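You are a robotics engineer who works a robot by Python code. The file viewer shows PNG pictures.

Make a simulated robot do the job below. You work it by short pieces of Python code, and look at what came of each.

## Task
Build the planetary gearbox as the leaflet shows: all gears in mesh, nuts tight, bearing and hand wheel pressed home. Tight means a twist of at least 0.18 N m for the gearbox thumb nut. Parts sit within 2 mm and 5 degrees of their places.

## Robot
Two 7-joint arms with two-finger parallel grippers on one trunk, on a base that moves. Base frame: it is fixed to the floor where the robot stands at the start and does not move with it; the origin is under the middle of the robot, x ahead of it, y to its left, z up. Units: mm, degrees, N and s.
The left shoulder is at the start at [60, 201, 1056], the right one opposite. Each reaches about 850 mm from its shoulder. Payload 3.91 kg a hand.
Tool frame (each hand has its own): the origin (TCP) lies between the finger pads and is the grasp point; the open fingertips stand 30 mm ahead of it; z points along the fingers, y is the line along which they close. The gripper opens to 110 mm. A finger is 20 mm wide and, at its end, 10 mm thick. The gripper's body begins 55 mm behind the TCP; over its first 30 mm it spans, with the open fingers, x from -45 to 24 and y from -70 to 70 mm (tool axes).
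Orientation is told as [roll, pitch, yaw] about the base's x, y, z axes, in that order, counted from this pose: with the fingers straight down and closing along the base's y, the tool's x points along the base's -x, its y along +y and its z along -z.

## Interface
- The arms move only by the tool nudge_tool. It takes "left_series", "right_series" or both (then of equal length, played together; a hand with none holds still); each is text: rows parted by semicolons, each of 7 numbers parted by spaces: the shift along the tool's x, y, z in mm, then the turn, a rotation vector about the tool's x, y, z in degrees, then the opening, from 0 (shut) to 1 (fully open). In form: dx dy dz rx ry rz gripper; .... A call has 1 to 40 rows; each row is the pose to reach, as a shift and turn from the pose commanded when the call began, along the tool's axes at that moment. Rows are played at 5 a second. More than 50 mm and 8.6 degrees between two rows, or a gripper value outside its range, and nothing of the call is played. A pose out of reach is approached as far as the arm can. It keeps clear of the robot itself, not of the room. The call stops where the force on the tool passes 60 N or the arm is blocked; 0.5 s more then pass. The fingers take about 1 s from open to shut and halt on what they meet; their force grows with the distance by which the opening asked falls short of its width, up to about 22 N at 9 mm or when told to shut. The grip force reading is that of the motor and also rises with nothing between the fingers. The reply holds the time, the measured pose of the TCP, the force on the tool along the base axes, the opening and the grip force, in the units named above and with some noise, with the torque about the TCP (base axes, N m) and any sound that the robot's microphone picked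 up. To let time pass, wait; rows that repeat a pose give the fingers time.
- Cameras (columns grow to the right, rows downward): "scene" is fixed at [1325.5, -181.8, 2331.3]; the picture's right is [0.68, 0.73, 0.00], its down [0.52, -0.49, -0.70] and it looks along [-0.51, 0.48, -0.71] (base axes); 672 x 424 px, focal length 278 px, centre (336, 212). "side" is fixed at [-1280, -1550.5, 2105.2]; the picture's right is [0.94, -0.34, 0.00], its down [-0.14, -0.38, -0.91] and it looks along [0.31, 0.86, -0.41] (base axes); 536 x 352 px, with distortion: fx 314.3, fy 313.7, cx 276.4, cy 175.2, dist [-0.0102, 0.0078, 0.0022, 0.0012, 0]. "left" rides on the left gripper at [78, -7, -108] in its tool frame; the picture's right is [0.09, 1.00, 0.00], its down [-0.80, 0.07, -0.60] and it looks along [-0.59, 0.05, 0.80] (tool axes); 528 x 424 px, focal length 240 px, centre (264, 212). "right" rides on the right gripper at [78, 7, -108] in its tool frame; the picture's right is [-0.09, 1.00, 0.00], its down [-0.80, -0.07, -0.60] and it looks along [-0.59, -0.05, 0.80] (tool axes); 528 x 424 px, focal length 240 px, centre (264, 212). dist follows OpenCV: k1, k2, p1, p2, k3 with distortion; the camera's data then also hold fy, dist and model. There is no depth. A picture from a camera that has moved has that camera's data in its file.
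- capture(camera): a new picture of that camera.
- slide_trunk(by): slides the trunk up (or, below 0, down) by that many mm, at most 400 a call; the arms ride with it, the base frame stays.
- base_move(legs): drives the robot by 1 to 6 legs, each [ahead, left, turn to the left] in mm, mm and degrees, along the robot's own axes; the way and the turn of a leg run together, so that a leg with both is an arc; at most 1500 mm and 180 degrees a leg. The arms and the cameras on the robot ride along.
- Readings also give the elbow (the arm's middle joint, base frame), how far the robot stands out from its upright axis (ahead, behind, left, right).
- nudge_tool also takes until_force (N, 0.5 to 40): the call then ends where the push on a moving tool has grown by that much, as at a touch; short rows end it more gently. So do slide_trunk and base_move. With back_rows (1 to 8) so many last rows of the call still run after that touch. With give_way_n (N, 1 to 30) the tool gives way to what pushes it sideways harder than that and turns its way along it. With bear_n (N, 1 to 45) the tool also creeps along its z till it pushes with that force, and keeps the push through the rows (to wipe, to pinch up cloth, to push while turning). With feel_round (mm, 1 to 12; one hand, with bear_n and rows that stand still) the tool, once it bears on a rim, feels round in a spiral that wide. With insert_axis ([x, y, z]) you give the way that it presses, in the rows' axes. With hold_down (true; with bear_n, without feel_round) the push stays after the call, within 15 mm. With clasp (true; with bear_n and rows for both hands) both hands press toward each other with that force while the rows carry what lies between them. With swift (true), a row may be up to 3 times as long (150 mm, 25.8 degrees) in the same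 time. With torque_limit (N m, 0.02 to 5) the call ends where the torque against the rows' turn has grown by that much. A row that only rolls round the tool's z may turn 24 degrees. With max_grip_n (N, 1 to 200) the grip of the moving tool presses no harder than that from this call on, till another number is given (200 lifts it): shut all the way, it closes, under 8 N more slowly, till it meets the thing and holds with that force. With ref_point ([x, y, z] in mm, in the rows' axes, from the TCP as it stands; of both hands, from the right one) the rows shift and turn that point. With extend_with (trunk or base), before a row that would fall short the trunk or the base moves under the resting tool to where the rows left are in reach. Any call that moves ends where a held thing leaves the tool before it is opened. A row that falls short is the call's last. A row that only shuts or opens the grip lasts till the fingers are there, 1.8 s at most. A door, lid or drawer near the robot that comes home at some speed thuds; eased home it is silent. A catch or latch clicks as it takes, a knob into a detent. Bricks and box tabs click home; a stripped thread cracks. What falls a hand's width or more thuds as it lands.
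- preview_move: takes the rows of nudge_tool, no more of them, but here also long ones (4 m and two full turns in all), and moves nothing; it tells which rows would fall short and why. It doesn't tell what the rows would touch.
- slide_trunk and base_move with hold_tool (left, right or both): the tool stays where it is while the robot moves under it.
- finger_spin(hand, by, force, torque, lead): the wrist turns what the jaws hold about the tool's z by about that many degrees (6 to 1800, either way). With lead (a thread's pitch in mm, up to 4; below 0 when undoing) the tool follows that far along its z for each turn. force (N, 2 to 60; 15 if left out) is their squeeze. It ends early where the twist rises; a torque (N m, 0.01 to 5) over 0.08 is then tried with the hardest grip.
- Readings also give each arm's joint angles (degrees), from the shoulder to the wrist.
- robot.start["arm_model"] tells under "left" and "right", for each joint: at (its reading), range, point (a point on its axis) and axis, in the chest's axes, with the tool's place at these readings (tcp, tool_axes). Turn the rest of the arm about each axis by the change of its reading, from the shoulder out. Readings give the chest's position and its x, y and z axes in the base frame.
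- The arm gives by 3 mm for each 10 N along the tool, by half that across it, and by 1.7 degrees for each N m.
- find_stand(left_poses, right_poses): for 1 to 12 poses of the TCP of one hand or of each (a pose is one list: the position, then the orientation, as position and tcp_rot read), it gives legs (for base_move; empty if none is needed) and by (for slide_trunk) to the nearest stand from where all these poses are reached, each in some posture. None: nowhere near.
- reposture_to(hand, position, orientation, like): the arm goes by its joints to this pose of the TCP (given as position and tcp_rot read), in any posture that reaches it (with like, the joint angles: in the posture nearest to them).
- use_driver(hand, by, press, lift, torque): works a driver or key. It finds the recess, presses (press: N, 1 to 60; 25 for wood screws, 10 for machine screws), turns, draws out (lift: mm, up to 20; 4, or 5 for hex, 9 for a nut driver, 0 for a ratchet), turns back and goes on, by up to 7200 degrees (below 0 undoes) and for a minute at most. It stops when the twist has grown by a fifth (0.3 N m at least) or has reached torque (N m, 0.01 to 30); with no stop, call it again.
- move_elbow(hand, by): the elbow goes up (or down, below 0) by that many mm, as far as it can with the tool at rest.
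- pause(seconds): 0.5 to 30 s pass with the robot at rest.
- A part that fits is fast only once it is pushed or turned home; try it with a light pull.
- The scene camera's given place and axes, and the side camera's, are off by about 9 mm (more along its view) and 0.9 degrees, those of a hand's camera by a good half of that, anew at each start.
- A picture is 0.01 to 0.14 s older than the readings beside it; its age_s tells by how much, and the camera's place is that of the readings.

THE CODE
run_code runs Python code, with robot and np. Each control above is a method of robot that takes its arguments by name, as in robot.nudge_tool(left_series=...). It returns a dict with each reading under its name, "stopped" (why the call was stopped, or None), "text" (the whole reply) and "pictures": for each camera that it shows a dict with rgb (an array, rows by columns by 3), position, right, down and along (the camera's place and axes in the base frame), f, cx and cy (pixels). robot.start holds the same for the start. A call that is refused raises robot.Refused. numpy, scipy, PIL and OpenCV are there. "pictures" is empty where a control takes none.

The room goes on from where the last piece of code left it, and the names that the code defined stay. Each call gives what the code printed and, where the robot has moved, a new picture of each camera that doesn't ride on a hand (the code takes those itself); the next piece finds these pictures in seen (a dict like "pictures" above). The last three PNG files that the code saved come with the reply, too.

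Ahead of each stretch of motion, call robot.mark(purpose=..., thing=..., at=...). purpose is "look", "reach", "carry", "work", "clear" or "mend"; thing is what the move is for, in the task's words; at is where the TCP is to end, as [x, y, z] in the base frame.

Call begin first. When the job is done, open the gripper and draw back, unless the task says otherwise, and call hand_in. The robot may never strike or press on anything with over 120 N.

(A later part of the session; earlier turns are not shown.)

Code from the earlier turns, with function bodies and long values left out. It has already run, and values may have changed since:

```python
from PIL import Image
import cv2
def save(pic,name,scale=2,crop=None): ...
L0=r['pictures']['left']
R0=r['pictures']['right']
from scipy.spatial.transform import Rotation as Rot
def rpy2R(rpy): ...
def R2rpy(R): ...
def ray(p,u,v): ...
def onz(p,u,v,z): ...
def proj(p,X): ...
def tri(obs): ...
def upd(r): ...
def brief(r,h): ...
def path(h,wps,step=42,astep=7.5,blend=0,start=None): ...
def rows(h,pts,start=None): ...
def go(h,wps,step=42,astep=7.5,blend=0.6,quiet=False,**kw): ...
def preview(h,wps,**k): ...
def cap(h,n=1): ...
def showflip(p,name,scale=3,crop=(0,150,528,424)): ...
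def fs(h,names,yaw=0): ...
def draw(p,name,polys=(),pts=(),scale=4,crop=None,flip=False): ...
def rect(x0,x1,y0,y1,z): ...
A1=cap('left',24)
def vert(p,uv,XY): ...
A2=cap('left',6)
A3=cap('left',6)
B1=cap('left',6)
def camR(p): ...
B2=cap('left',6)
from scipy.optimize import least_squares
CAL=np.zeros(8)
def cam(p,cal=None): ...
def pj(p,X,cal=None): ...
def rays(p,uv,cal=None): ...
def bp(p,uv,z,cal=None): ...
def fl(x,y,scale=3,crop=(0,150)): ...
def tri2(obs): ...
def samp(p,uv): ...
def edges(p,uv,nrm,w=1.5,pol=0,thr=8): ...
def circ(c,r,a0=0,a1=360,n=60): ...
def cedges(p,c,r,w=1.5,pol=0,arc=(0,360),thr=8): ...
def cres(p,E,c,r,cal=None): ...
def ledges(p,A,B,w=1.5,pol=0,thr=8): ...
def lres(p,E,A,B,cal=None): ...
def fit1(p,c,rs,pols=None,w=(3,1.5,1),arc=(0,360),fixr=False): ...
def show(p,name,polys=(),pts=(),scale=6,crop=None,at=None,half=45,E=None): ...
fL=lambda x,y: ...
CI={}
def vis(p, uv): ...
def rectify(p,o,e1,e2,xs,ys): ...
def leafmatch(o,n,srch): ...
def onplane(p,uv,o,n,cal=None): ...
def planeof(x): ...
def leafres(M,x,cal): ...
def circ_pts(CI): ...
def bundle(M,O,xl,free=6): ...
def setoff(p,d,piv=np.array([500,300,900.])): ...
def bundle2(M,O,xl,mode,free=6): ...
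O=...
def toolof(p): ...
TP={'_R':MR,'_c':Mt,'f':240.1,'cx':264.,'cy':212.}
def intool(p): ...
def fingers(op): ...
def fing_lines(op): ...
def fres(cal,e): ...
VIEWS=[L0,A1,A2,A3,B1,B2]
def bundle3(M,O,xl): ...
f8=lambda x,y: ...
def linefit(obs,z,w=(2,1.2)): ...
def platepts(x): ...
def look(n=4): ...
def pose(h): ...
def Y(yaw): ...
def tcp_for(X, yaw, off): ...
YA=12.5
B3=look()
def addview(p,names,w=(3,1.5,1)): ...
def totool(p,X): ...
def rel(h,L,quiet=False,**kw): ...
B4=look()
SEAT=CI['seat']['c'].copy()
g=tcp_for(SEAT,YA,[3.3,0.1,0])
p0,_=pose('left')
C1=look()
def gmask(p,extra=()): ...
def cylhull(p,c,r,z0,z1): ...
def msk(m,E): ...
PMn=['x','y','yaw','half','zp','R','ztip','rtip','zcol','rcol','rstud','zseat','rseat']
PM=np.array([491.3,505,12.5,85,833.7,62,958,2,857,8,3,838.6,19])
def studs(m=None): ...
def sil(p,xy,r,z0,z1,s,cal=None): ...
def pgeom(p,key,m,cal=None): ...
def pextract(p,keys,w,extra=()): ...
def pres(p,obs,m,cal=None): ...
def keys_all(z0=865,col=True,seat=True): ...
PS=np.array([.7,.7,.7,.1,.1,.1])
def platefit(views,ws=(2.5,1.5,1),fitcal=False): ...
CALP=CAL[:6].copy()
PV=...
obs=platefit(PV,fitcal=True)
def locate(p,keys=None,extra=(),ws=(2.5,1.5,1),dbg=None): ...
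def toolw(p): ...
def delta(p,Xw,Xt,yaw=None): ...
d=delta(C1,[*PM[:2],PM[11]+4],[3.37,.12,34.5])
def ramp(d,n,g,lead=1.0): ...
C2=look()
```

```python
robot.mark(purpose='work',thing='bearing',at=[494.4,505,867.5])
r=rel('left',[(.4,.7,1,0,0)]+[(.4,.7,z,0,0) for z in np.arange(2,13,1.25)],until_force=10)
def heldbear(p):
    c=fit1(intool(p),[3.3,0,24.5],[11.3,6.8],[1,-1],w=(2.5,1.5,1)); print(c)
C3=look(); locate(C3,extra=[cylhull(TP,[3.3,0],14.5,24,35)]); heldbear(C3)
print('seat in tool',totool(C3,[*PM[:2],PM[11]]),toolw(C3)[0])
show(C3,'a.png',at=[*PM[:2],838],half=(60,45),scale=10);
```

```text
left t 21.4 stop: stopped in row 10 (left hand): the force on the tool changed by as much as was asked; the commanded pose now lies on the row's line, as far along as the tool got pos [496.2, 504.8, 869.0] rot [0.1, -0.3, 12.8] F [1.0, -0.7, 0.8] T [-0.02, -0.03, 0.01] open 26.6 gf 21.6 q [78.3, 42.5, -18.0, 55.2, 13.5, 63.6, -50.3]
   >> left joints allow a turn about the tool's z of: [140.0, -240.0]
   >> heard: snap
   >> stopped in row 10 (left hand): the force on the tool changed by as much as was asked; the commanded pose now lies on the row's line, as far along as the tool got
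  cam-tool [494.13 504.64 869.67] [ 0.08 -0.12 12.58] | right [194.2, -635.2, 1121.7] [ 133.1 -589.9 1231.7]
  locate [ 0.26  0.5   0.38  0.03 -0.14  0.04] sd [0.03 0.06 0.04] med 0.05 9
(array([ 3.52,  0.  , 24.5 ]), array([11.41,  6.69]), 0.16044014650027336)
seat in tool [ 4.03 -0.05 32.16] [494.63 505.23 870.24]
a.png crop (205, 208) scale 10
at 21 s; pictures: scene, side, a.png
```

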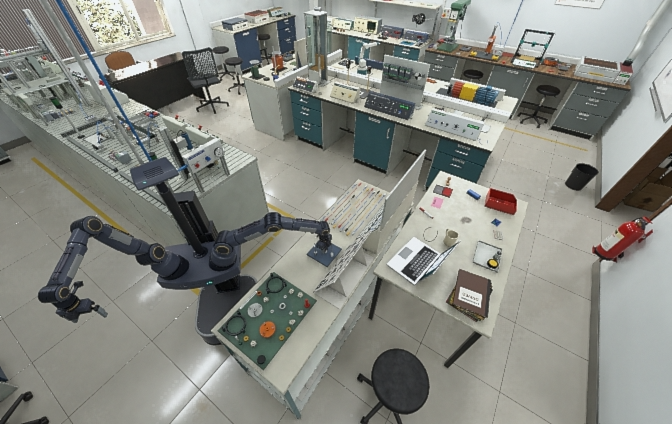

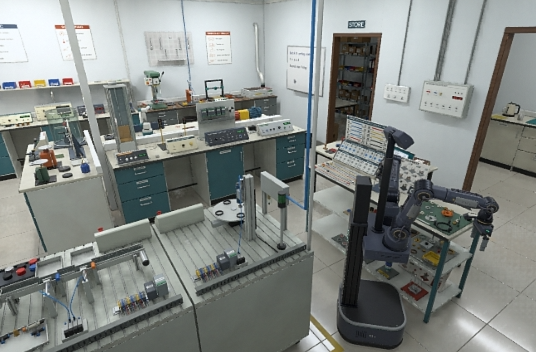

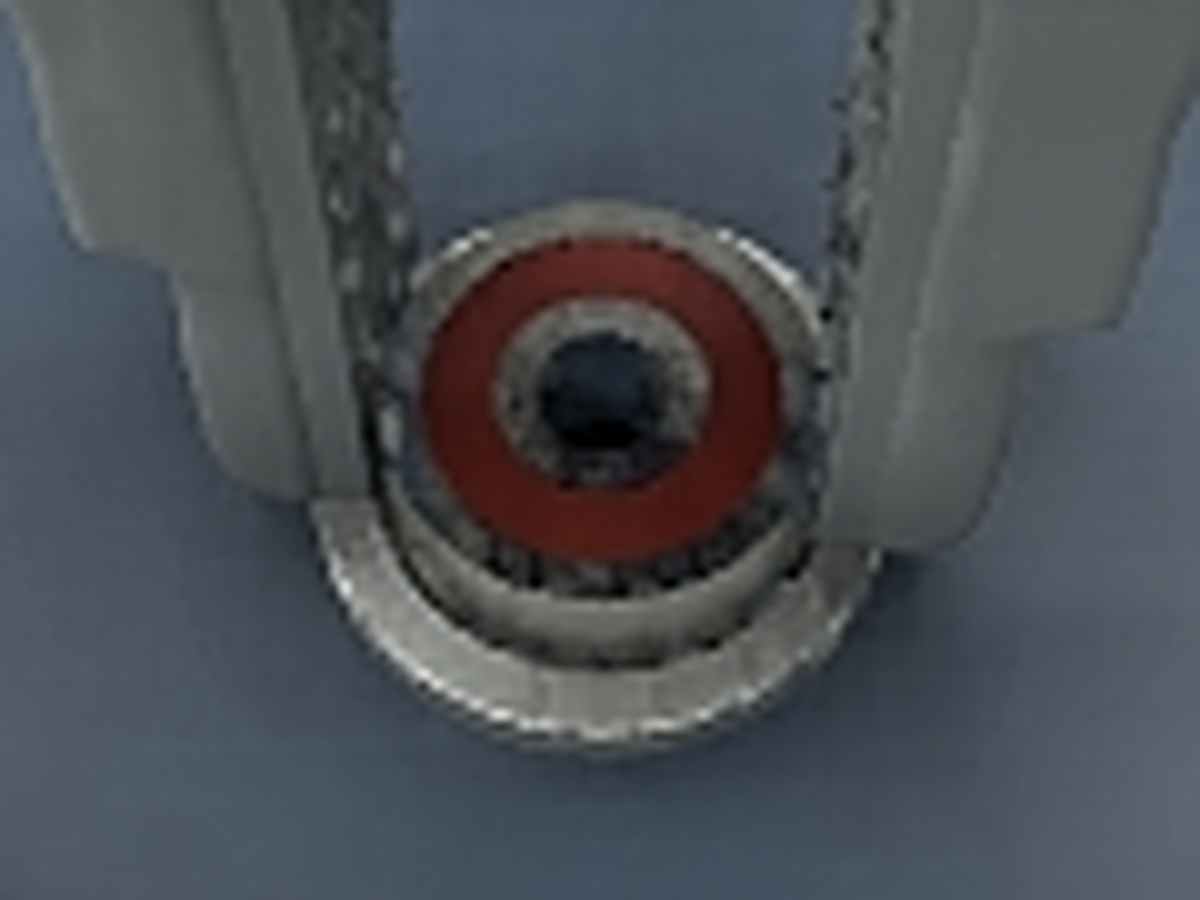

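```python
q=intool(B4)
for h in (9,10,11,12):
    E=cedges(q,[3.33,.09,24.5+h],14,1.5,arc=(-50,50)); print(h,len(E),np.median(cres(q,E,np.array([3.33,.09,24.5+h]),14)) if len(E) else None)
r=rel('left',[(0,0,0,0,0)]*8,bear_n=22)
C4=look(); locate(C4,extra=[cylhull(TP,[3.3,0],14.5,24,35)]); heldbear(C4)
print('seat in tool',totool(C4,[*PM[:2],PM[11]]),toolw(C4)[0])
show(C4,'a.png',at=[*PM[:2],838],half=(60,45),scale=10);
```

```text
9 8 1.0263266344573454
10 11 1.070544662133643
11 32 1.0799080696454268
12 32 0.6341996790815899
left t 23.2 stop: None pos [496.2, 504.7, 868.5] rot [0.2, -0.4, 12.7] F [-0.5, -1.5, 20.0] T [-0.23, 0.07, 0.01] open 26.7 gf 22.9 q [78.4, 43.0, -17.9, 54.6, 13.5, 63.6, -50.2]
   >> left joints allow a turn about the tool's z of: [140.0, -240.0]
  cam-tool [493.73 504.76 869.11] [ 0.16 -0.28 12.5 ] | right [193.7, -636.9, 1122.1] [ 131.  -591.6 1231.2]
  locate [ 0.73  0.35  0.47 -0.   -0.09  0.06] sd [0.03 0.05 0.04] med 0.05 9
(array([ 3.22,  0.03, 24.5 ]), array([11.44,  6.69]), 0.16811876185442823)
seat in tool [ 4.06 -0.05 31.6 ] [494.61 505.18 869.7 ]
a.png crop (205, 207) scale 10
at 23 s; pictures: scene, side, a.png
```

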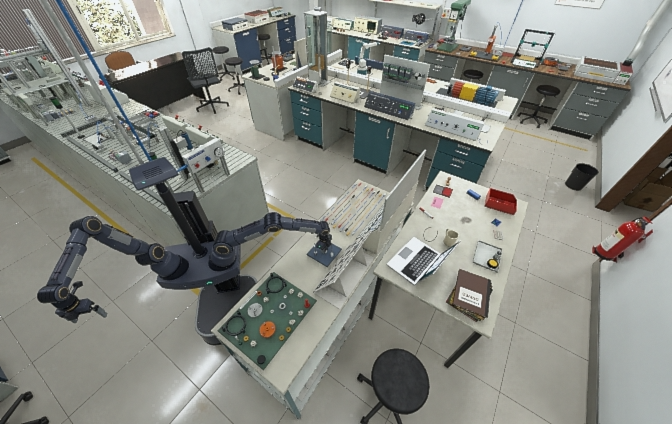

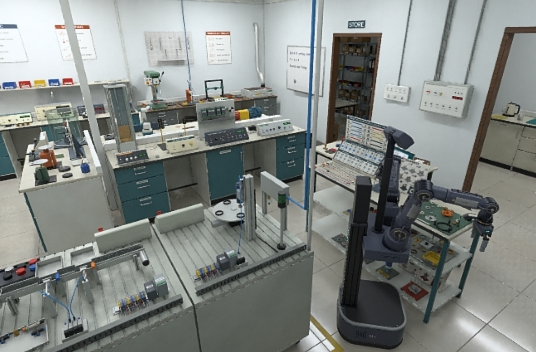

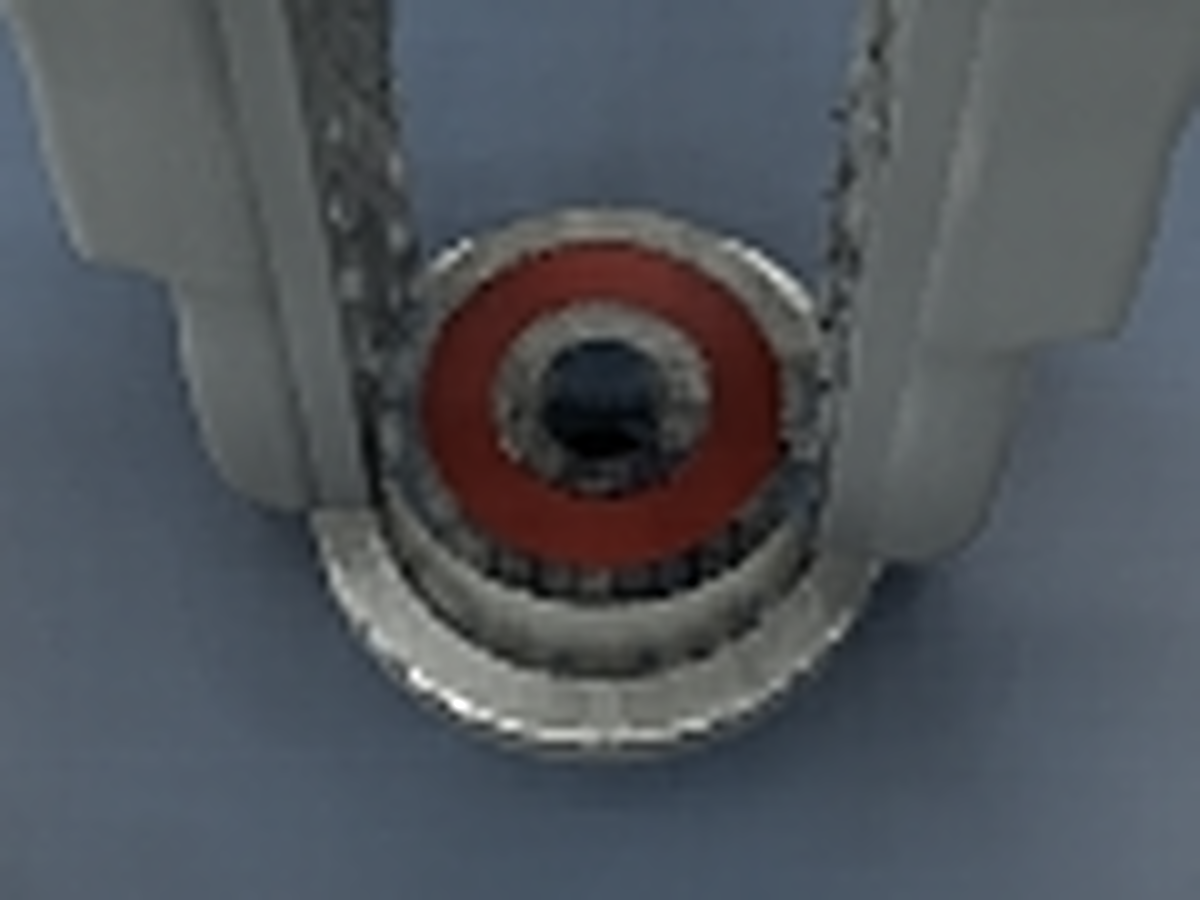

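```python
r=rel('left',[(0,0,-.7,0,0),(0,0,-1.4,0,0),(0,0,-2,0,0),(0,0,-2,0,0),(0,0,-2,0,0)])
C5=look(); locate(C5,extra=[cylhull(TP,[3.3,0],14.5,24,35)]); heldbear(C5)
print('seat in tool',totool(C5,[*PM[:2],PM[11]]),toolw(C5)[0])
```

```text
left t 24.3 stop: None pos [496.2, 504.8, 868.5] rot [0.1, -0.4, 12.7] F [-0.1, -1.8, 16.5] T [-0.16, 0.05, 0.0] open 26.7 gf 22.4 q [78.4, 42.9, -17.9, 54.8, 13.6, 63.6, -50.3]
   >> left joints allow a turn about the tool's z of: [140.0, -240.0]
  cam-tool [493.75 504.81 869.1 ] [ 0.13 -0.29 12.51] | right [194.0, -636.6, 1122.5] [ 131.3 -591.2 1231.6]
  locate [ 0.76  0.27  0.49  0.02 -0.08  0.07] sd [0.03 0.05 0.04] med 0.05 9
(array([ 3.28, -0.01, 24.5 ]), array([11.47,  6.74]), 0.17367567543417456)
seat in tool [ 4.06 -0.06 31.61] [494.62 505.2  869.7 ]
at 24 s; pictures: scene, side
```

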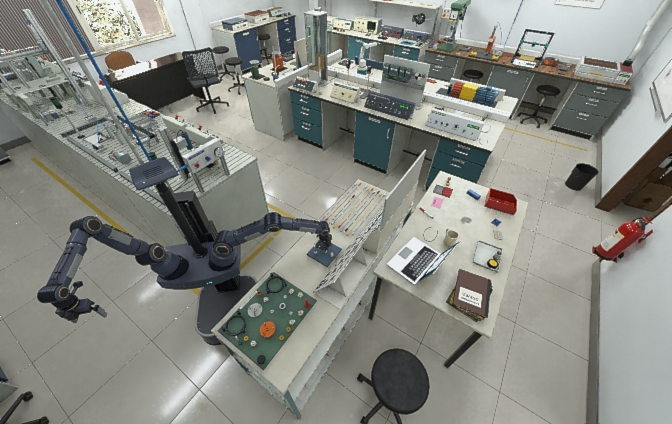

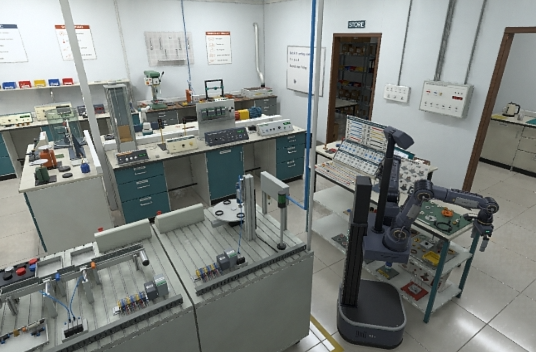

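```python
r=rel('left',[(0,0,-z,0,0) for z in (2.5,5,6.5,7.5,7.5,7.5)])
C5=look(); locate(C5,extra=[cylhull(TP,[3.3,0],14.5,24,35)]); heldbear(C5)
print('seat in tool',totool(C5,[*PM[:2],PM[11]]),toolw(C5)[0])
```

```text
left t 25.6 stop: None pos [496.2, 504.8, 868.5] rot [0.1, -0.4, 12.7] F [0.9, -0.3, 3.4] T [-0.07, -0.04, -0.09] open 26.6 gf 22.4 q [78.3, 42.6, -17.9, 55.2, 13.4, 63.5, -50.3]
   >> left joints allow a turn about the tool's z of: [140.0, -240.0]
  cam-tool [493.85 504.77 869.12] [ 0.12 -0.23 12.5 ] | right [194.5, -635.7, 1124.2] [ 130.2 -589.7 1231.9]
  locate [ 0.7   0.28  0.45  0.03 -0.08  0.09] sd [0.03 0.05 0.04] med 0.05 9
(array([ 3.25,  0.02, 24.5 ]), array([11.47,  6.75]), 0.16752204905441764)
seat in tool [ 4.07 -0.05 31.6 ] [494.65 505.21 869.69]
at 26 s; pictures: scene, side
```

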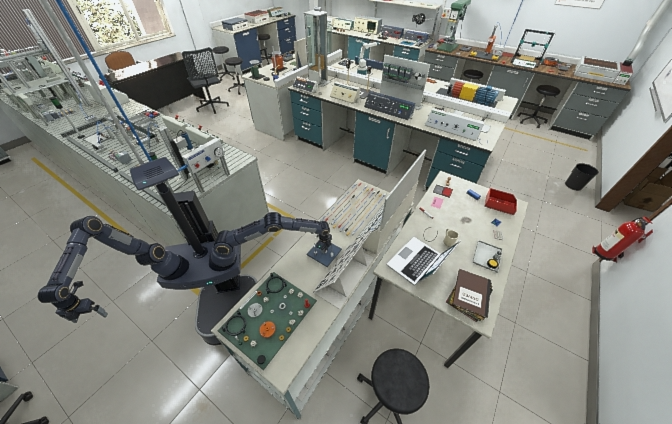

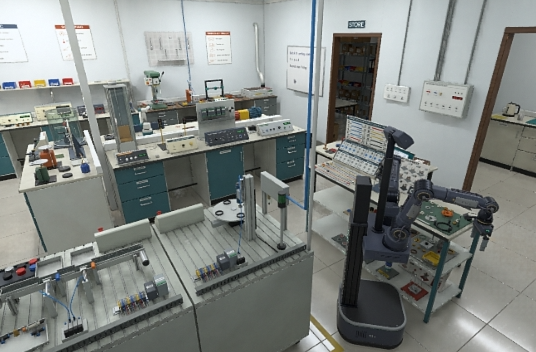

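```python
r=rel('left',[(0,0,-z,0,0) for z in (2,4.2,4.2,4.2)])
C5=look(); locate(C5,extra=[cylhull(TP,[3.3,0],14.5,24,35)]); heldbear(C5)
print('seat in tool',totool(C5,[*PM[:2],PM[11]]),toolw(C5)[0])
print(tri2([(B1,fl(1440,432)),(R0,np.array([528-1250/7,424-170-325/7]))]) if False else '')
print('holder',bp(B1,fl(1418,440),827),'in L0/R0',onz(R0,528-1252/7,424-170-335/7,827))
show(B1,'a.png',crop=(430,250,528,330),scale=12);
```

```text
left t 26.5 stop: None pos [496.2, 504.8, 868.5] rot [0.1, -0.3, 12.7] F [0.2, -0.2, -5.0] T [-0.01, -0.05, 0.0] open 26.6 gf 22.5 q [78.3, 42.4, -17.9, 55.4, 13.5, 63.5, -50.3]
   >> left joints allow a turn about the tool's z of: [140.0, -240.0]
  cam-tool [494.44 505.61 869.36] [ 0.11 -0.18 12.57] | right [194.9, -635.3, 1124.4] [ 130.7 -589.2 1232. ]
  locate [ 0.   -0.34  0.21 -0.03 -0.11  0.02] sd [0.03 0.05 0.04] med 0.05 9
(array([ 3.34, -0.02, 24.5 ]), array([11.5 ,  6.78]), 0.19096033780134994)
seat in tool [ 4.06 -0.05 31.62] [494.65 505.24 869.7 ]

holder [ 630.76 -197.9   827.  ] in L0/R0 [ 632.42 -201.76  827.  ]
a.png crop (430, 250) scale 12
at 27 s; pictures: scene, side, a.png
```

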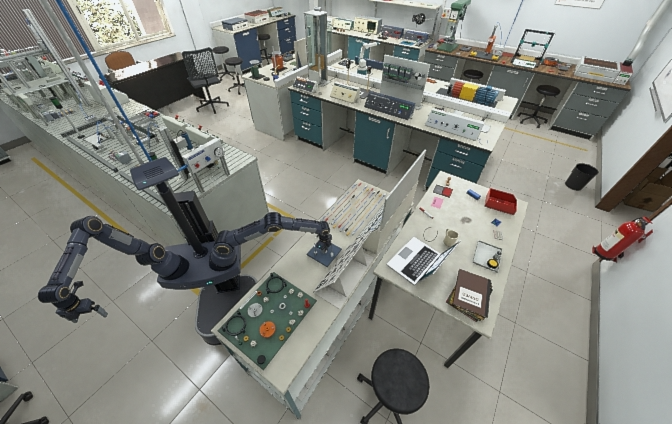

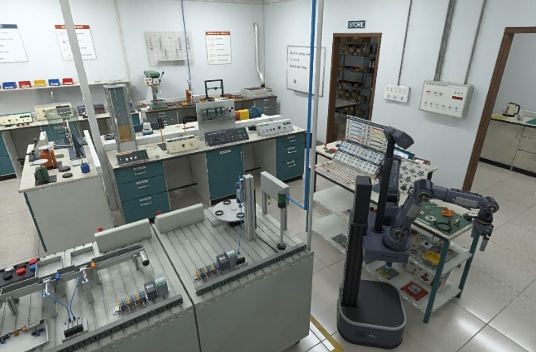

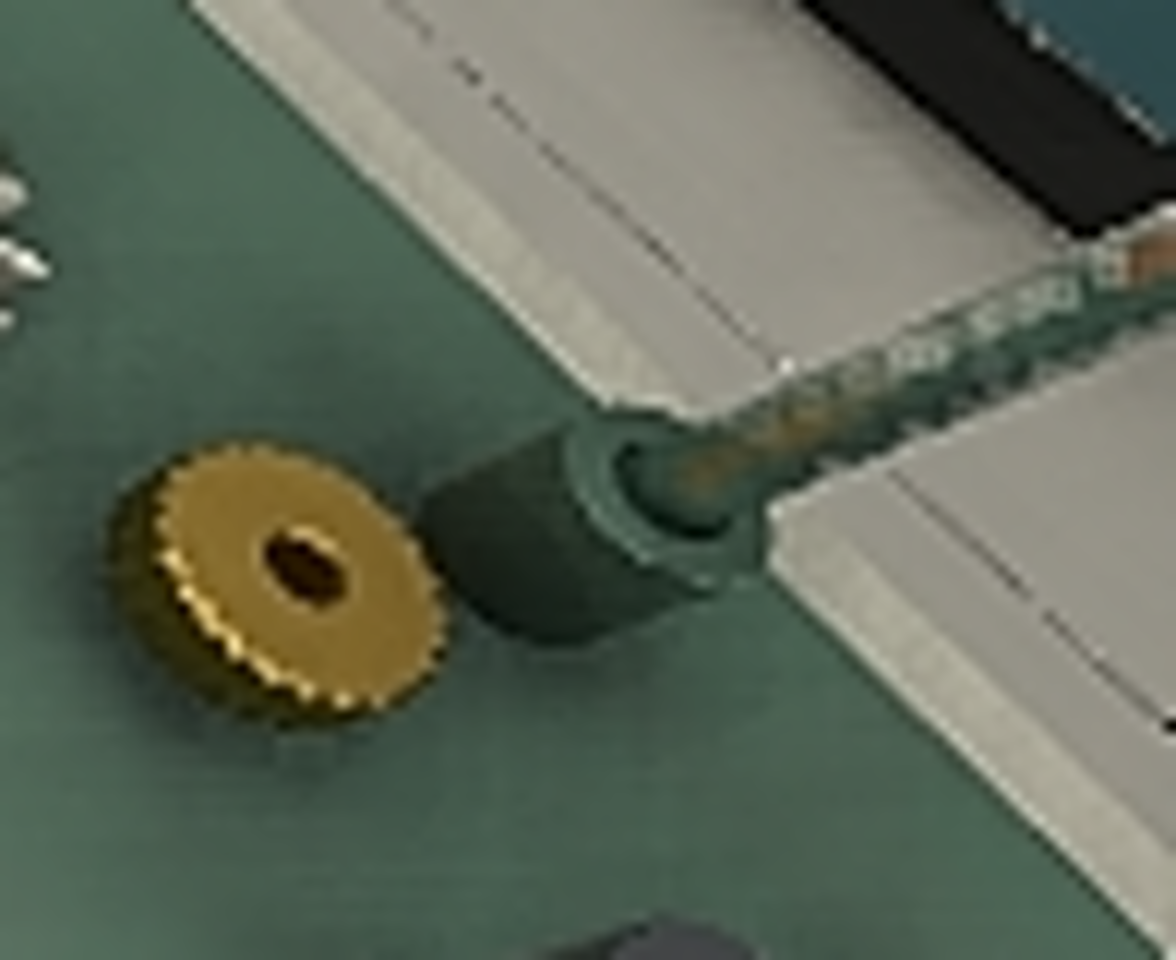

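```python
print(vert(R0,(528-1137/7,424-170-115/7),[632.4,-201.8]))
robot.mark(purpose='clear',thing='bearing',at=[494.6,505.2,1000])
r=rel('left',[(0,0,2.5,0,0),(0,0,2.5,0,.33)],quiet=True)
robot.mark(purpose='reach',thing='shaft',at=[631,-199,930])
p0,_=pose('left')
r=go('left',[([p0[0],p0[1],1012],Y(YA),.33),([520,400,1015],None,.33),([625,-198,1000],None,.3)],blend=.6)
D1=look(); show(D1,'a.png',scale=3);
```

```text
[ 631.88 -200.77  922.59]
left t 33.6 stop: None pos [624.3, -197.7, 1002.2] rot [-0.1, 0.3, 12.3] F [0.4, -0.4, -0.2] T [-0.03, -0.01, -0.01] open 33.6 gf 0.0 q [-2.5, 37.9, -0.8, 73.1, -20.6, 70.9, 51.9]
   >> left joints allow a turn about the tool's z of: [240.0, -160.0]
  cam-tool [ 623.39 -199.42 1001.37] [-0.02  0.32 12.28] | right [195.1, -635.8, 1122.3] [ 129.7 -591.4 1230.7]
a.png crop (0, 150) scale 3
at 34 s; pictures: scene, side, a.png
```

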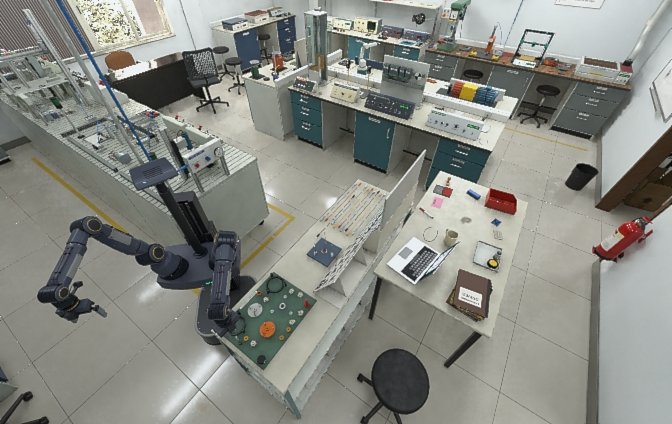

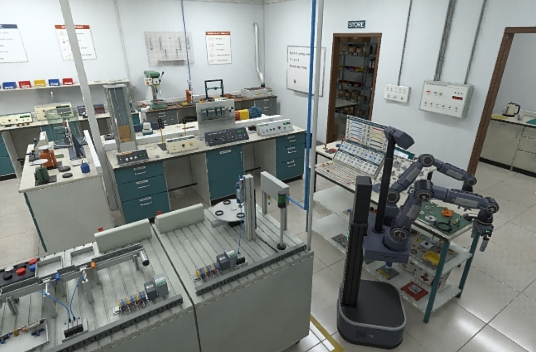

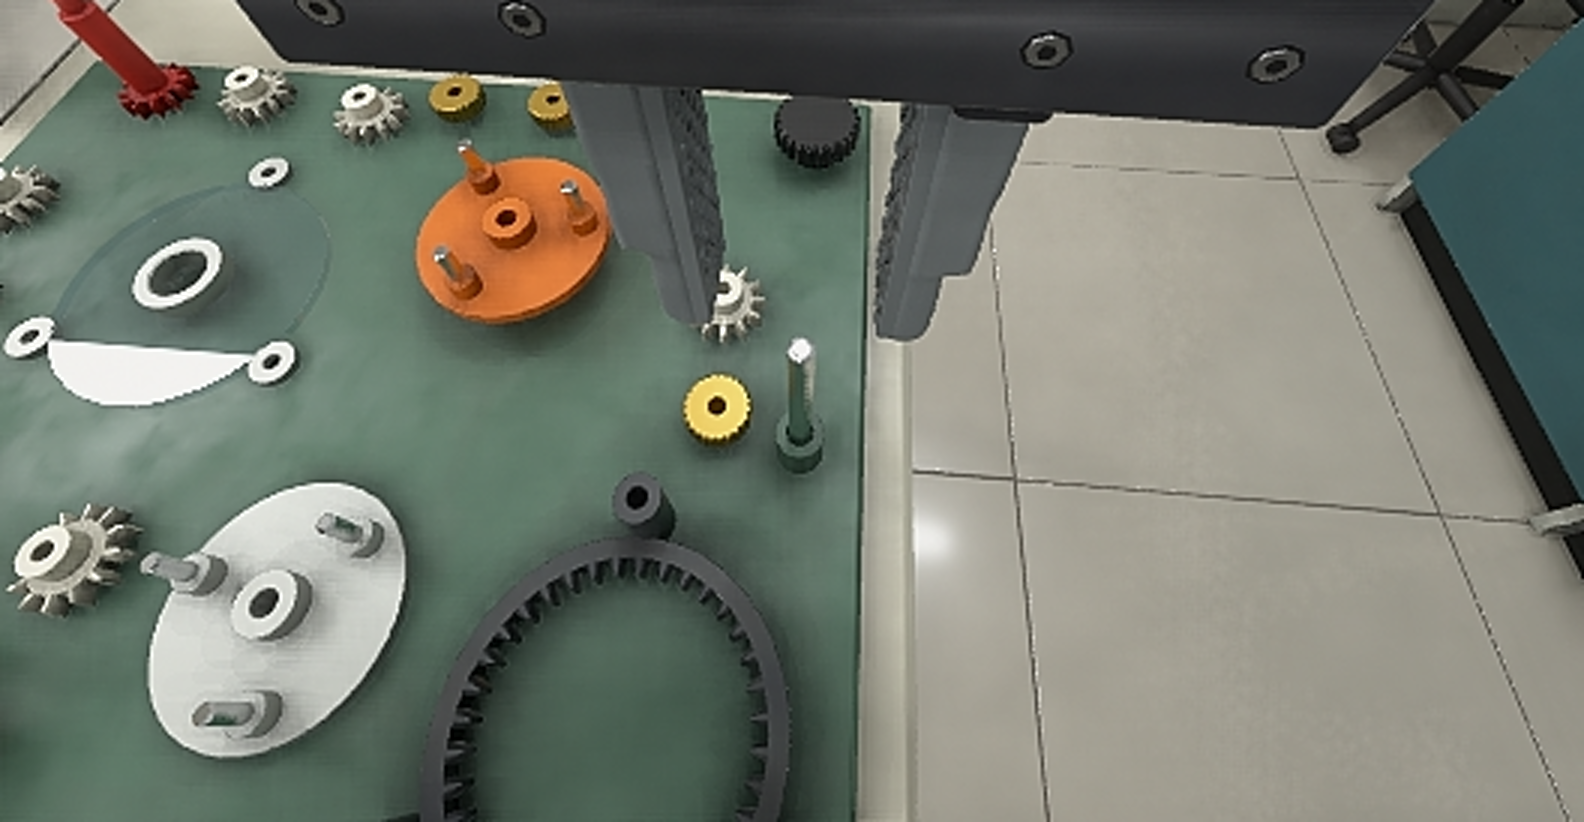

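```python
def newfeat(k,obs,rs,po,w=(2,1.5,1)):
    X=tri2(obs); o2=[]
    for p,uv in obs:
        c,r,e=fit1(p,bp(p,uv,X[2]),rs,po,w=w); o2.append((p,pj(p,c),r,e))
    X=tri2([(p,u) for p,u,_,_ in o2]); CI[k]=dict(c=X,r=np.mean([o[2] for o in o2],0),pol=po); O[k]=[(p,u) for p,u,_,_ in o2]
    print(k,X,[(r,round(e,2),(pj(p,X)-u).round(2)) for p,u,r,e in o2])
addview(D1,['ohub','boss','eye1','eye2','pl4','pl5','nut1'])
newfeat('nut3',[(D1,fl(717,405)),(B1,fl(1365,441))],[3.4],[1])
newfeat('ghub',[(D1,fl(263,603)),(L0,fL(1318,912))],[4.2],[1])
newfeat('pl1',[(D1,fl(42,551)),(L0,fL(997,915))],[3.1],[1])
newfeat('eye3',[(D1,fl(30,337)),(L0,fL(507,676))],[8.9,3.4],[-1,1])
newfeat('legB0',[(D1,fl(637,497)),(B1,fl(1470,555))],[3.4],[1])
PS0=np.array([.7,.7,.7,.1,.1,.1])
def bundle4(fitcal=True):
    ks=list(O); no=6*len(VIEWS); c0=CAL.copy(); x0=np.concatenate([CAL[:6],np.zeros(no),*[CI[k]['c'] for k in ks]])
    def F(x):
        cal=np.zeros(8);cal[:6]=x[:6]; X=x[6+no:].reshape(-1,3); d=x[6:6+no]
        for i,p in enumerate(VIEWS): setoff(p,d[6*i:6*i+6],p['_c0'])
        return np.concatenate([pj(p,X[i],cal)-uv for i,k in enumerate(ks) for p,uv in O[k]]+[(cal[:6]-c0[:6])/(np.array([.1,.07,.07,.24,.42,.6]) if fitcal else 1e-3)*.12,d/np.tile(PS0,len(VIEWS))*.12])
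    s=least_squares(F,x0,loss='soft_l1',f_scale=.3); F(s.x); X=s.x[6+no:].reshape(-1,3)
    print('cal',s.x[:6],'cost',s.cost,'\n off',s.x[6:6+no].reshape(-1,6)[-3:])
    for i,k in enumerate(ks): CI[k]['c']=X[i]
    print({k:(X[i].round(1).tolist(),float(round(max(np.abs(pj(p,X[i])-uv).max() for p,uv in O[k]),2))) for i,k in enumerate(ks)})
VIEWS=[L0,A3,B1,B2,B3,D1]
bundle4(False)
Hb=tri2([(D1,fl(799,437)),(B1,fl(675,500,12,(430,250)))]); print('holder top',Hb, vert(D1,fl(799,350),Hb))
show(D1,'a.png',at=[631,-199,880],half=(30,35),scale=14);
```

```text
ohub [-1.13 -0.71  0.  ] [4.13] 0.11
  boss [-0.73 -2.15  0.  ] [16.88 11.24] 0.14
  eye1 [-0.96 -1.26  0.  ] [8.94 3.1 ] 0.11
  eye2 [-0.64 -1.71  0.  ] [8.79 3.26] 0.1
  pl4 [-1.23 -1.75  0.  ] [2.73] 0.11
  pl5 [-1.42 -1.48  0.  ] [2.76] 0.12
  nut1 [-1.4  -1.39  0.  ] [3.35] 0.08
nut3 [ 632.76 -165.02  840.8 ] [(array([3.48]), 0.02, array([-0.  ,  0.01])), (array([3.45]), 0.2, array([-0.  , -0.01]))]
ghub [527.25 -47.53 842.13] [(array([4.36]), 0.08, array([-0.09,  0.28])), (array([4.09]), 0.09, array([-0.1 , -0.15]))]
pl1 [517.65  31.43 846.04] [(array([3.17]), 0.13, array([-0.07,  0.15])), (array([3.05]), 0.1, array([-0.05, -0.08]))]
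eye3 [576.88 123.84 830.76] [(array([8.89, 3.26]), 0.13, array([-0.09,  0.27])), (array([9.  , 3.06]), 0.1, array([-0.05, -0.18]))]
legB0 [ 590.1  -155.68  862.83] [(array([3.53]), 0.08, array([-0.02,  0.04])), (array([3.33]), 0.11, array([-0.02, -0.04]))]
cal [0.05 0.21 0.01 0.89 2.91 0.18] cost 0.08935088546486933 
 off [[-0.69 -0.31  0.01  0.03  0.06  0.02]
 [ 0.02  0.33  0.11 -0.   -0.01  0.06]
 [ 0.07 -0.11  0.62  0.05 -0.03 -0.01]]
{'bear': ([770.5, -87.0, 838.2], 0.01), 'nut1': ([746.4, 23.9, 841.1], 0.09), 'nut2': ([757.1, -27.1, 840.8], 0.06), 'pl4': ([718.4, 130.5, 845.8], 0.02), 'pl5': ([725.8, 64.1, 845.9], 0.04), 'pl6': ([678.7, -150.7, 846.0], 0.05), 'pl3': ([628.3, 195.2, 846.5], 0.04), 'eye1': ([678.9, 90.0, 831.0], 0.04), 'eye2': ([598.3, 18.7, 831.3], 0.1), 'boss': ([618.0, 77.6, 841.2], 0.03), 'ohub': ([674.2, -57.4, 863.2], 0.05), 'seat': ([491.6, 505.4, 836.4], 0.01), 'nut3': ([633.0, -164.8, 841.3], 0.06), 'ghub': ([527.2, -47.1, 842.4], 0.02), 'pl1': ([517.7, 31.9, 846.5], 0.08), 'eye3': ([576.9, 124.2, 831.4], 0.05), 'legB0': ([590.3, -155.5, 863.2], 0.03)}
holder top [ 629.71 -198.76  847.89] [ 630.03 -199.89  916.69]
a.png crop (237, 248) scale 14
at 34 s; pictures: a.png
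```

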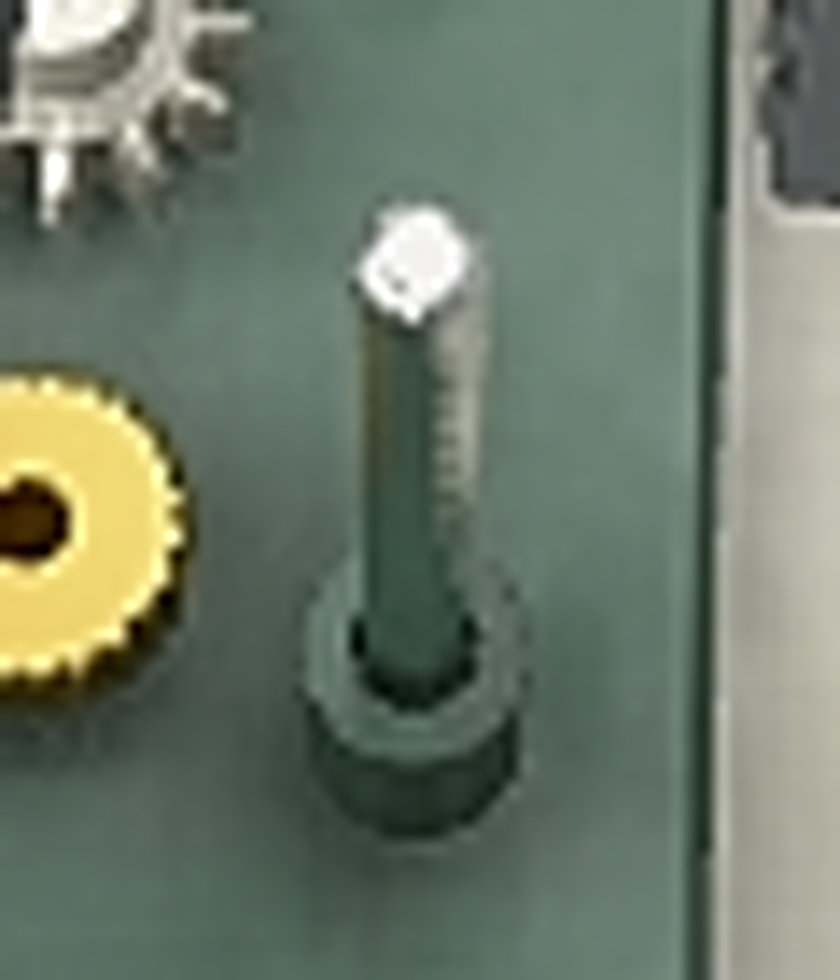

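```python
d=delta(D1,[629.9,-199.4,915],[0,0,0],YA); print(d)
r=rel('left',ramp(d,4,.22,.5))
D2=look(); 
addview(D2,['ohub','nut3'])
bundle4(False)
show(D2,'a.png',scale=3);show(D2,'b.png',crop=(225,185,305,325),scale=8);
```

```text
[-6.67 -1.37 87.01  0.03 -0.28 -0.23]
left t 34.8 stop: None pos [629.0, -198.6, 913.2] rot [0.1, -0.4, 12.3] F [0.4, -0.1, -0.6] T [0.0, 0.03, 0.02] open 24.5 gf 0.1 q [1.1, 44.8, -0.7, 77.5, -23.3, 59.0, 53.7]
   >> left joints allow a turn about the tool's z of: [250.0, -170.0]
  cam-tool [ 627.94 -198.98  914.13] [ 0.14 -0.3  12.35] | right [195.2, -635.9, 1122.3] [ 129.8 -591.4 1230.7]
  ohub [-0.8   0.36  0.  ] [3.99] 0.29
  nut3 [-0.46  0.75  0.  ] [3.46] 0.18
cal [0.05 0.21 0.01 0.89 2.91 0.18] cost 0.10109222055488198 
 off [[-0.07  0.46  0.09  0.   -0.01  0.06]
 [ 0.06  0.06  0.49  0.06 -0.02  0.  ]
 [ 0.18 -0.53  0.28  0.   -0.02 -0.05]]
{'bear': ([770.4, -86.9, 838.1], 0.01), 'nut1': ([746.3, 24.1, 841.1], 0.08), 'nut2': ([757.0, -27.0, 840.8], 0.06), 'pl4': ([718.3, 130.6, 845.8], 0.01), 'pl5': ([725.7, 64.3, 845.9], 0.05), 'pl6': ([678.6, -150.5, 845.9], 0.05), 'pl3': ([628.2, 195.3, 846.5], 0.04), 'eye1': ([678.8, 90.1, 831.0], 0.04), 'eye2': ([598.2, 18.9, 831.3], 0.1), 'boss': ([617.9, 77.8, 841.2], 0.03), 'ohub': ([674.1, -57.2, 863.1], 0.07), 'seat': ([491.6, 505.4, 836.4], 0.01), 'nut3': ([632.9, -164.6, 841.4], 0.07), 'ghub': ([527.2, -47.0, 842.4], 0.01), 'pl1': ([517.6, 32.0, 846.5], 0.08), 'eye3': ([576.8, 124.3, 831.4], 0.05), 'legB0': ([590.3, -155.3, 863.2], 0.03)}
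a.png crop (0, 150) scale 3
b.png crop (225, 185) scale 8
at 35 s; pictures: scene, side, a.png, b.png
```

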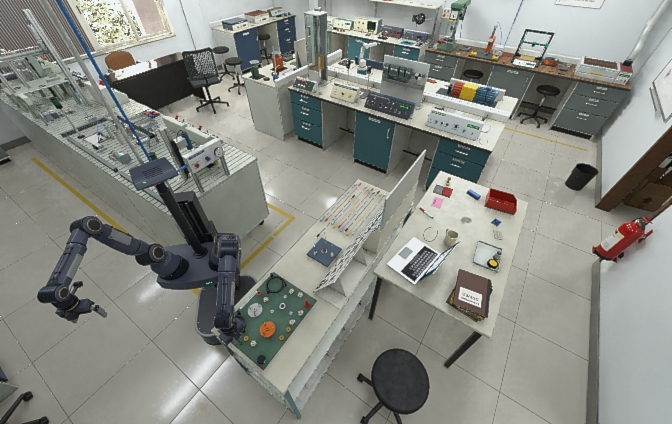

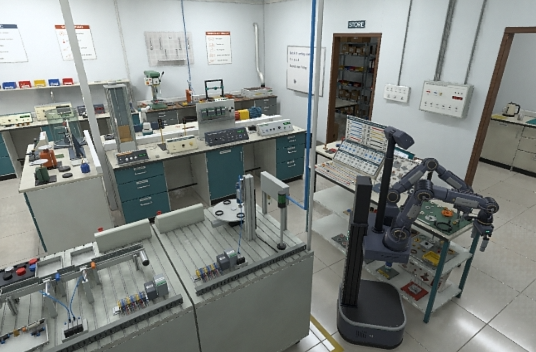

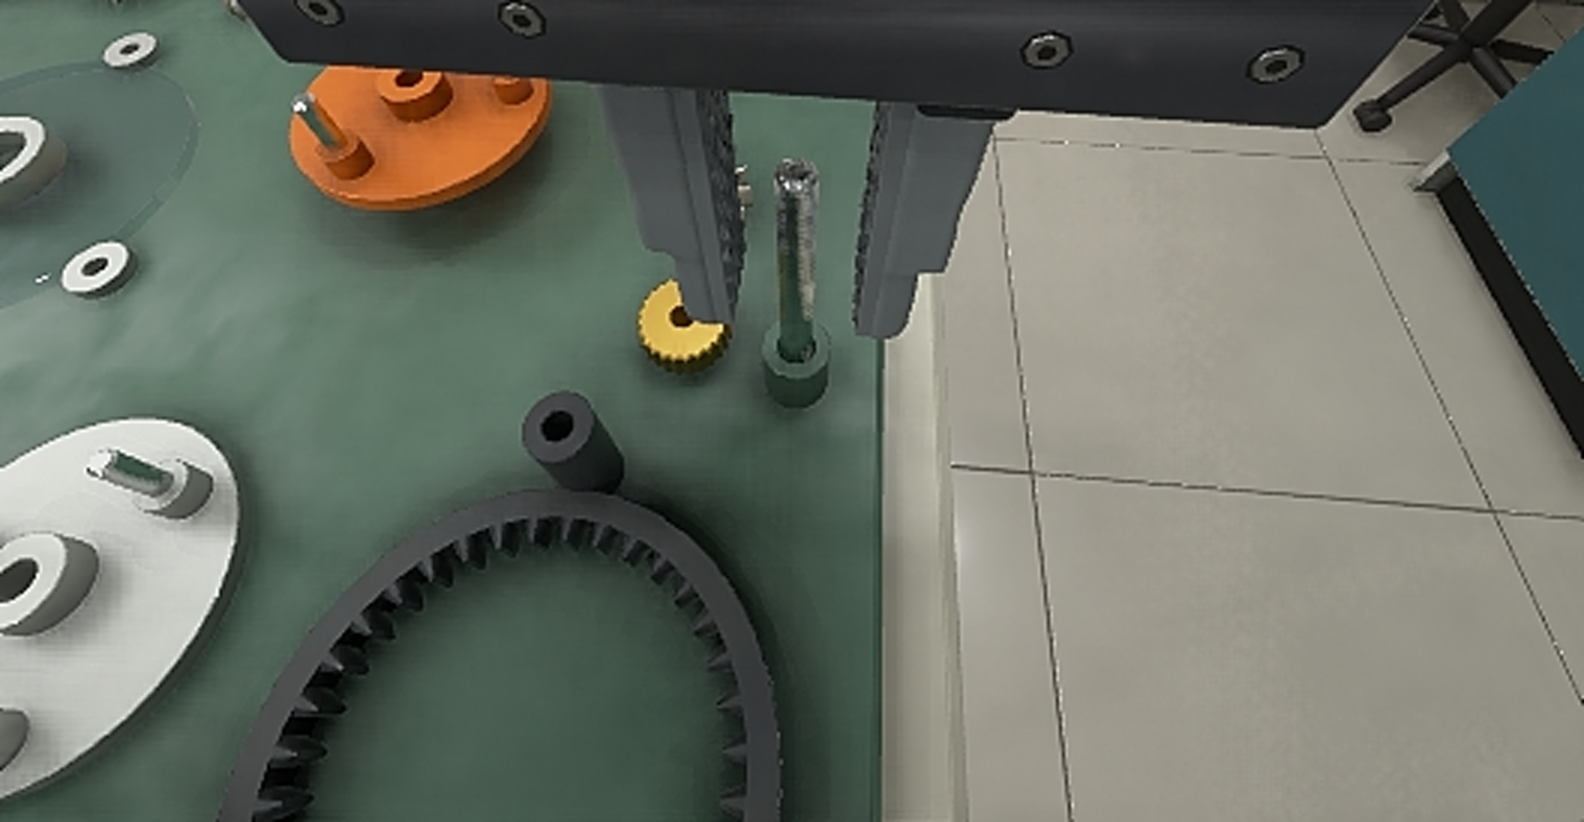

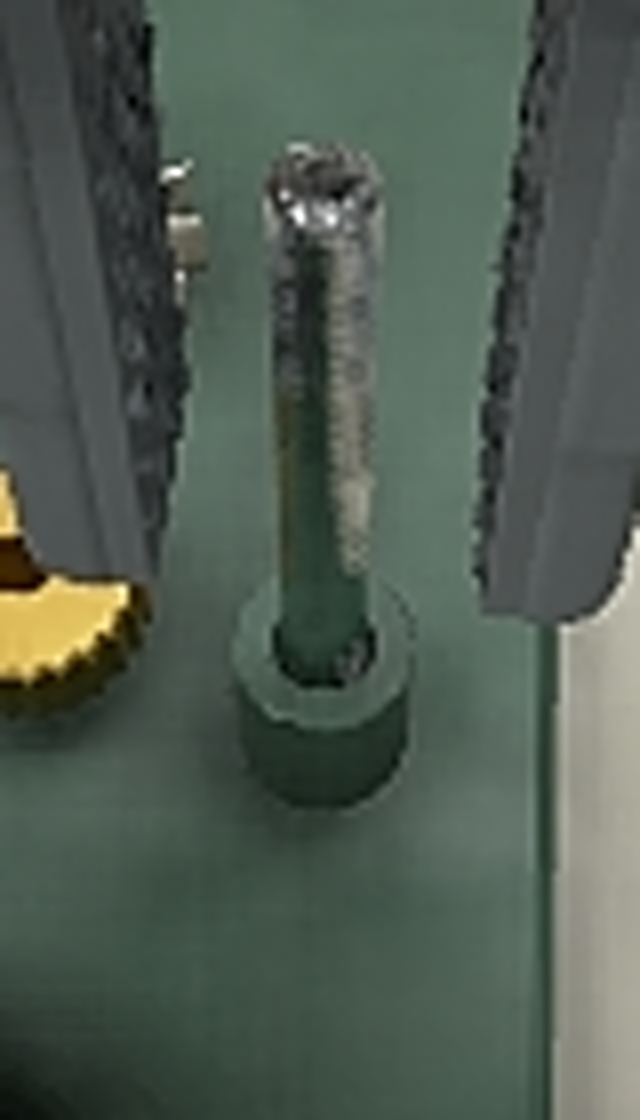

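```python
fb=lambda x,y: fl(x,y,8,(225,185))
top=tri2([(D2,fb(323,174)),(D1,fl(414,258,14,(237,248)))])
hold=tri2([(D2,fb(324,650)),(D1,fl(415,650,14,(237,248))),(B1,fl(668,497,12,(430,250)))])
print(top,hold,totool(D2,top),totool(D2,hold))
print(fit1(D2,hold,[8.5],w=(2,1.5,1),arc=(100,290)))
pp=[circ(hold,8.5),circ([*hold[:2],826.3],8.5),circ(top,2.6),circ(top-[0,0,1.4],4),circ(hold,4.6)]
show(D2,'a.png',pp,crop=(235,195,295,295),scale=11); show(B1,'b.png',pp+[np.array(sil(B1,hold[:2],4,850,915,s)) for s in (-1,1)],crop=(450,255,528,315),scale=12);
```

```text
[ 630.1  -198.41  923.86] [ 630.57 -198.55  847.66] [-2.18  0.75 -9.4 ] [-2.17  0.32 66.8 ]
(array([ 631.09, -198.41,  847.66]), array([8.77]), 0.10972991313820533)
a.png crop (235, 195) scale 11
b.png crop (450, 255) scale 12
at 35 s; pictures: a.png, b.png
```

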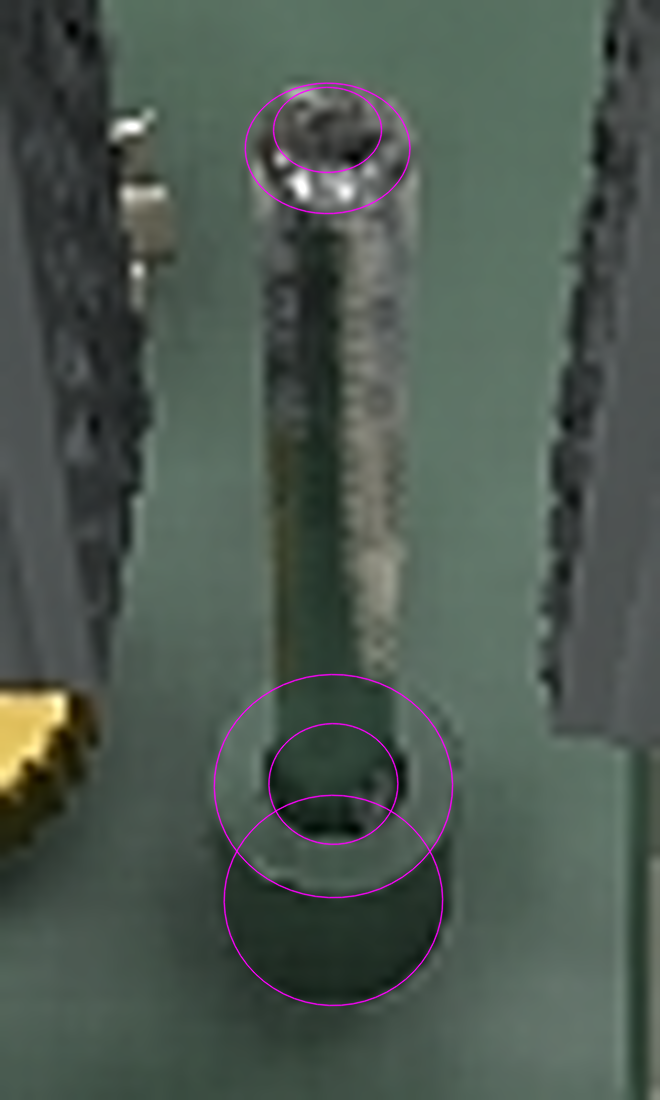

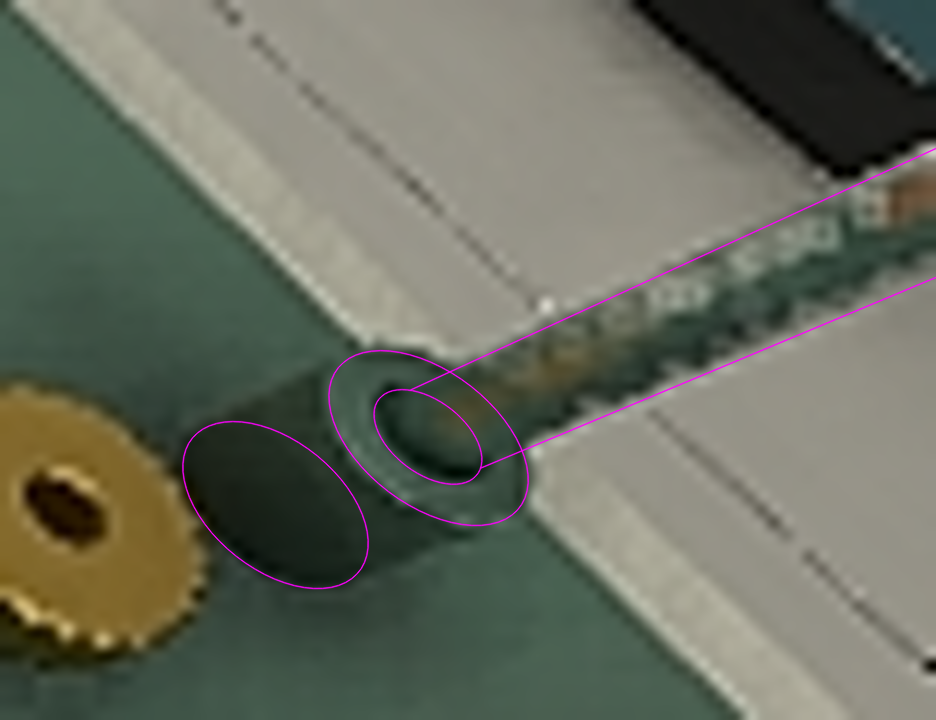

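```python
d=delta(D2,[630.5,-198.5,914.5],[0,0,0],YA); print(d)
r=rel('left',[(*d,.17),(*d,.17),(*d,0)])
D3=look(); 
robot.mark(purpose='carry',thing='shaft',at=[490.8,504.4,921])
r=rel('left',[(0,0,-z,0,0) for z in (5,14,26,45)])
D4=look()
im=[show(intool(p),None,[circ([0,0,-9.4],2.6),circ([0,0,88],4),circ([0,0,67],8.5)],crop=(235,195,295,305),scale=10) for p in (D3,D4)]
Image.fromarray(np.hstack(im)).save('a.png')
```

```text
[-2.49  0.55 -0.04  0.13  0.32 -0.2 ]
left t 35.8 stop: None pos [630.4, -196.2, 915.0] rot [-0.2, 0.1, 12.9] F [0.3, 0.2, 0.7] T [0.0, -0.02, 0.01] open 7.0 gf 22.1 q [1.6, 44.9, -0.5, 76.8, -22.7, 59.5, 53.3]
   >> left joints allow a turn about the tool's z of: [240.0, -170.0]
  cam-tool [ 630.75 -198.5   916.32] [-0.17  0.19 12.84] | right [195.2, -635.8, 1122.3] [ 129.7 -591.3 1230.7]
left t 37.0 stop: None pos [631.7, -197.1, 961.1] rot [-0.2, 0.1, 12.9] F [0.3, 0.1, 0.0] T [0.03, 0.01, 0.01] open 7.0 gf 22.7 q [0.1, 41.3, -0.2, 74.5, -21.8, 65.7, 52.5]
   >> left joints allow a turn about the tool's z of: [240.0, -160.0]
  cam-tool [ 630.62 -196.53  961.11] [-0.09  0.13 12.84] | right [195.0, -635.8, 1122.4] [ 129.5 -591.3 1230.7]
at 37 s; pictures: scene, side, a.png
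```

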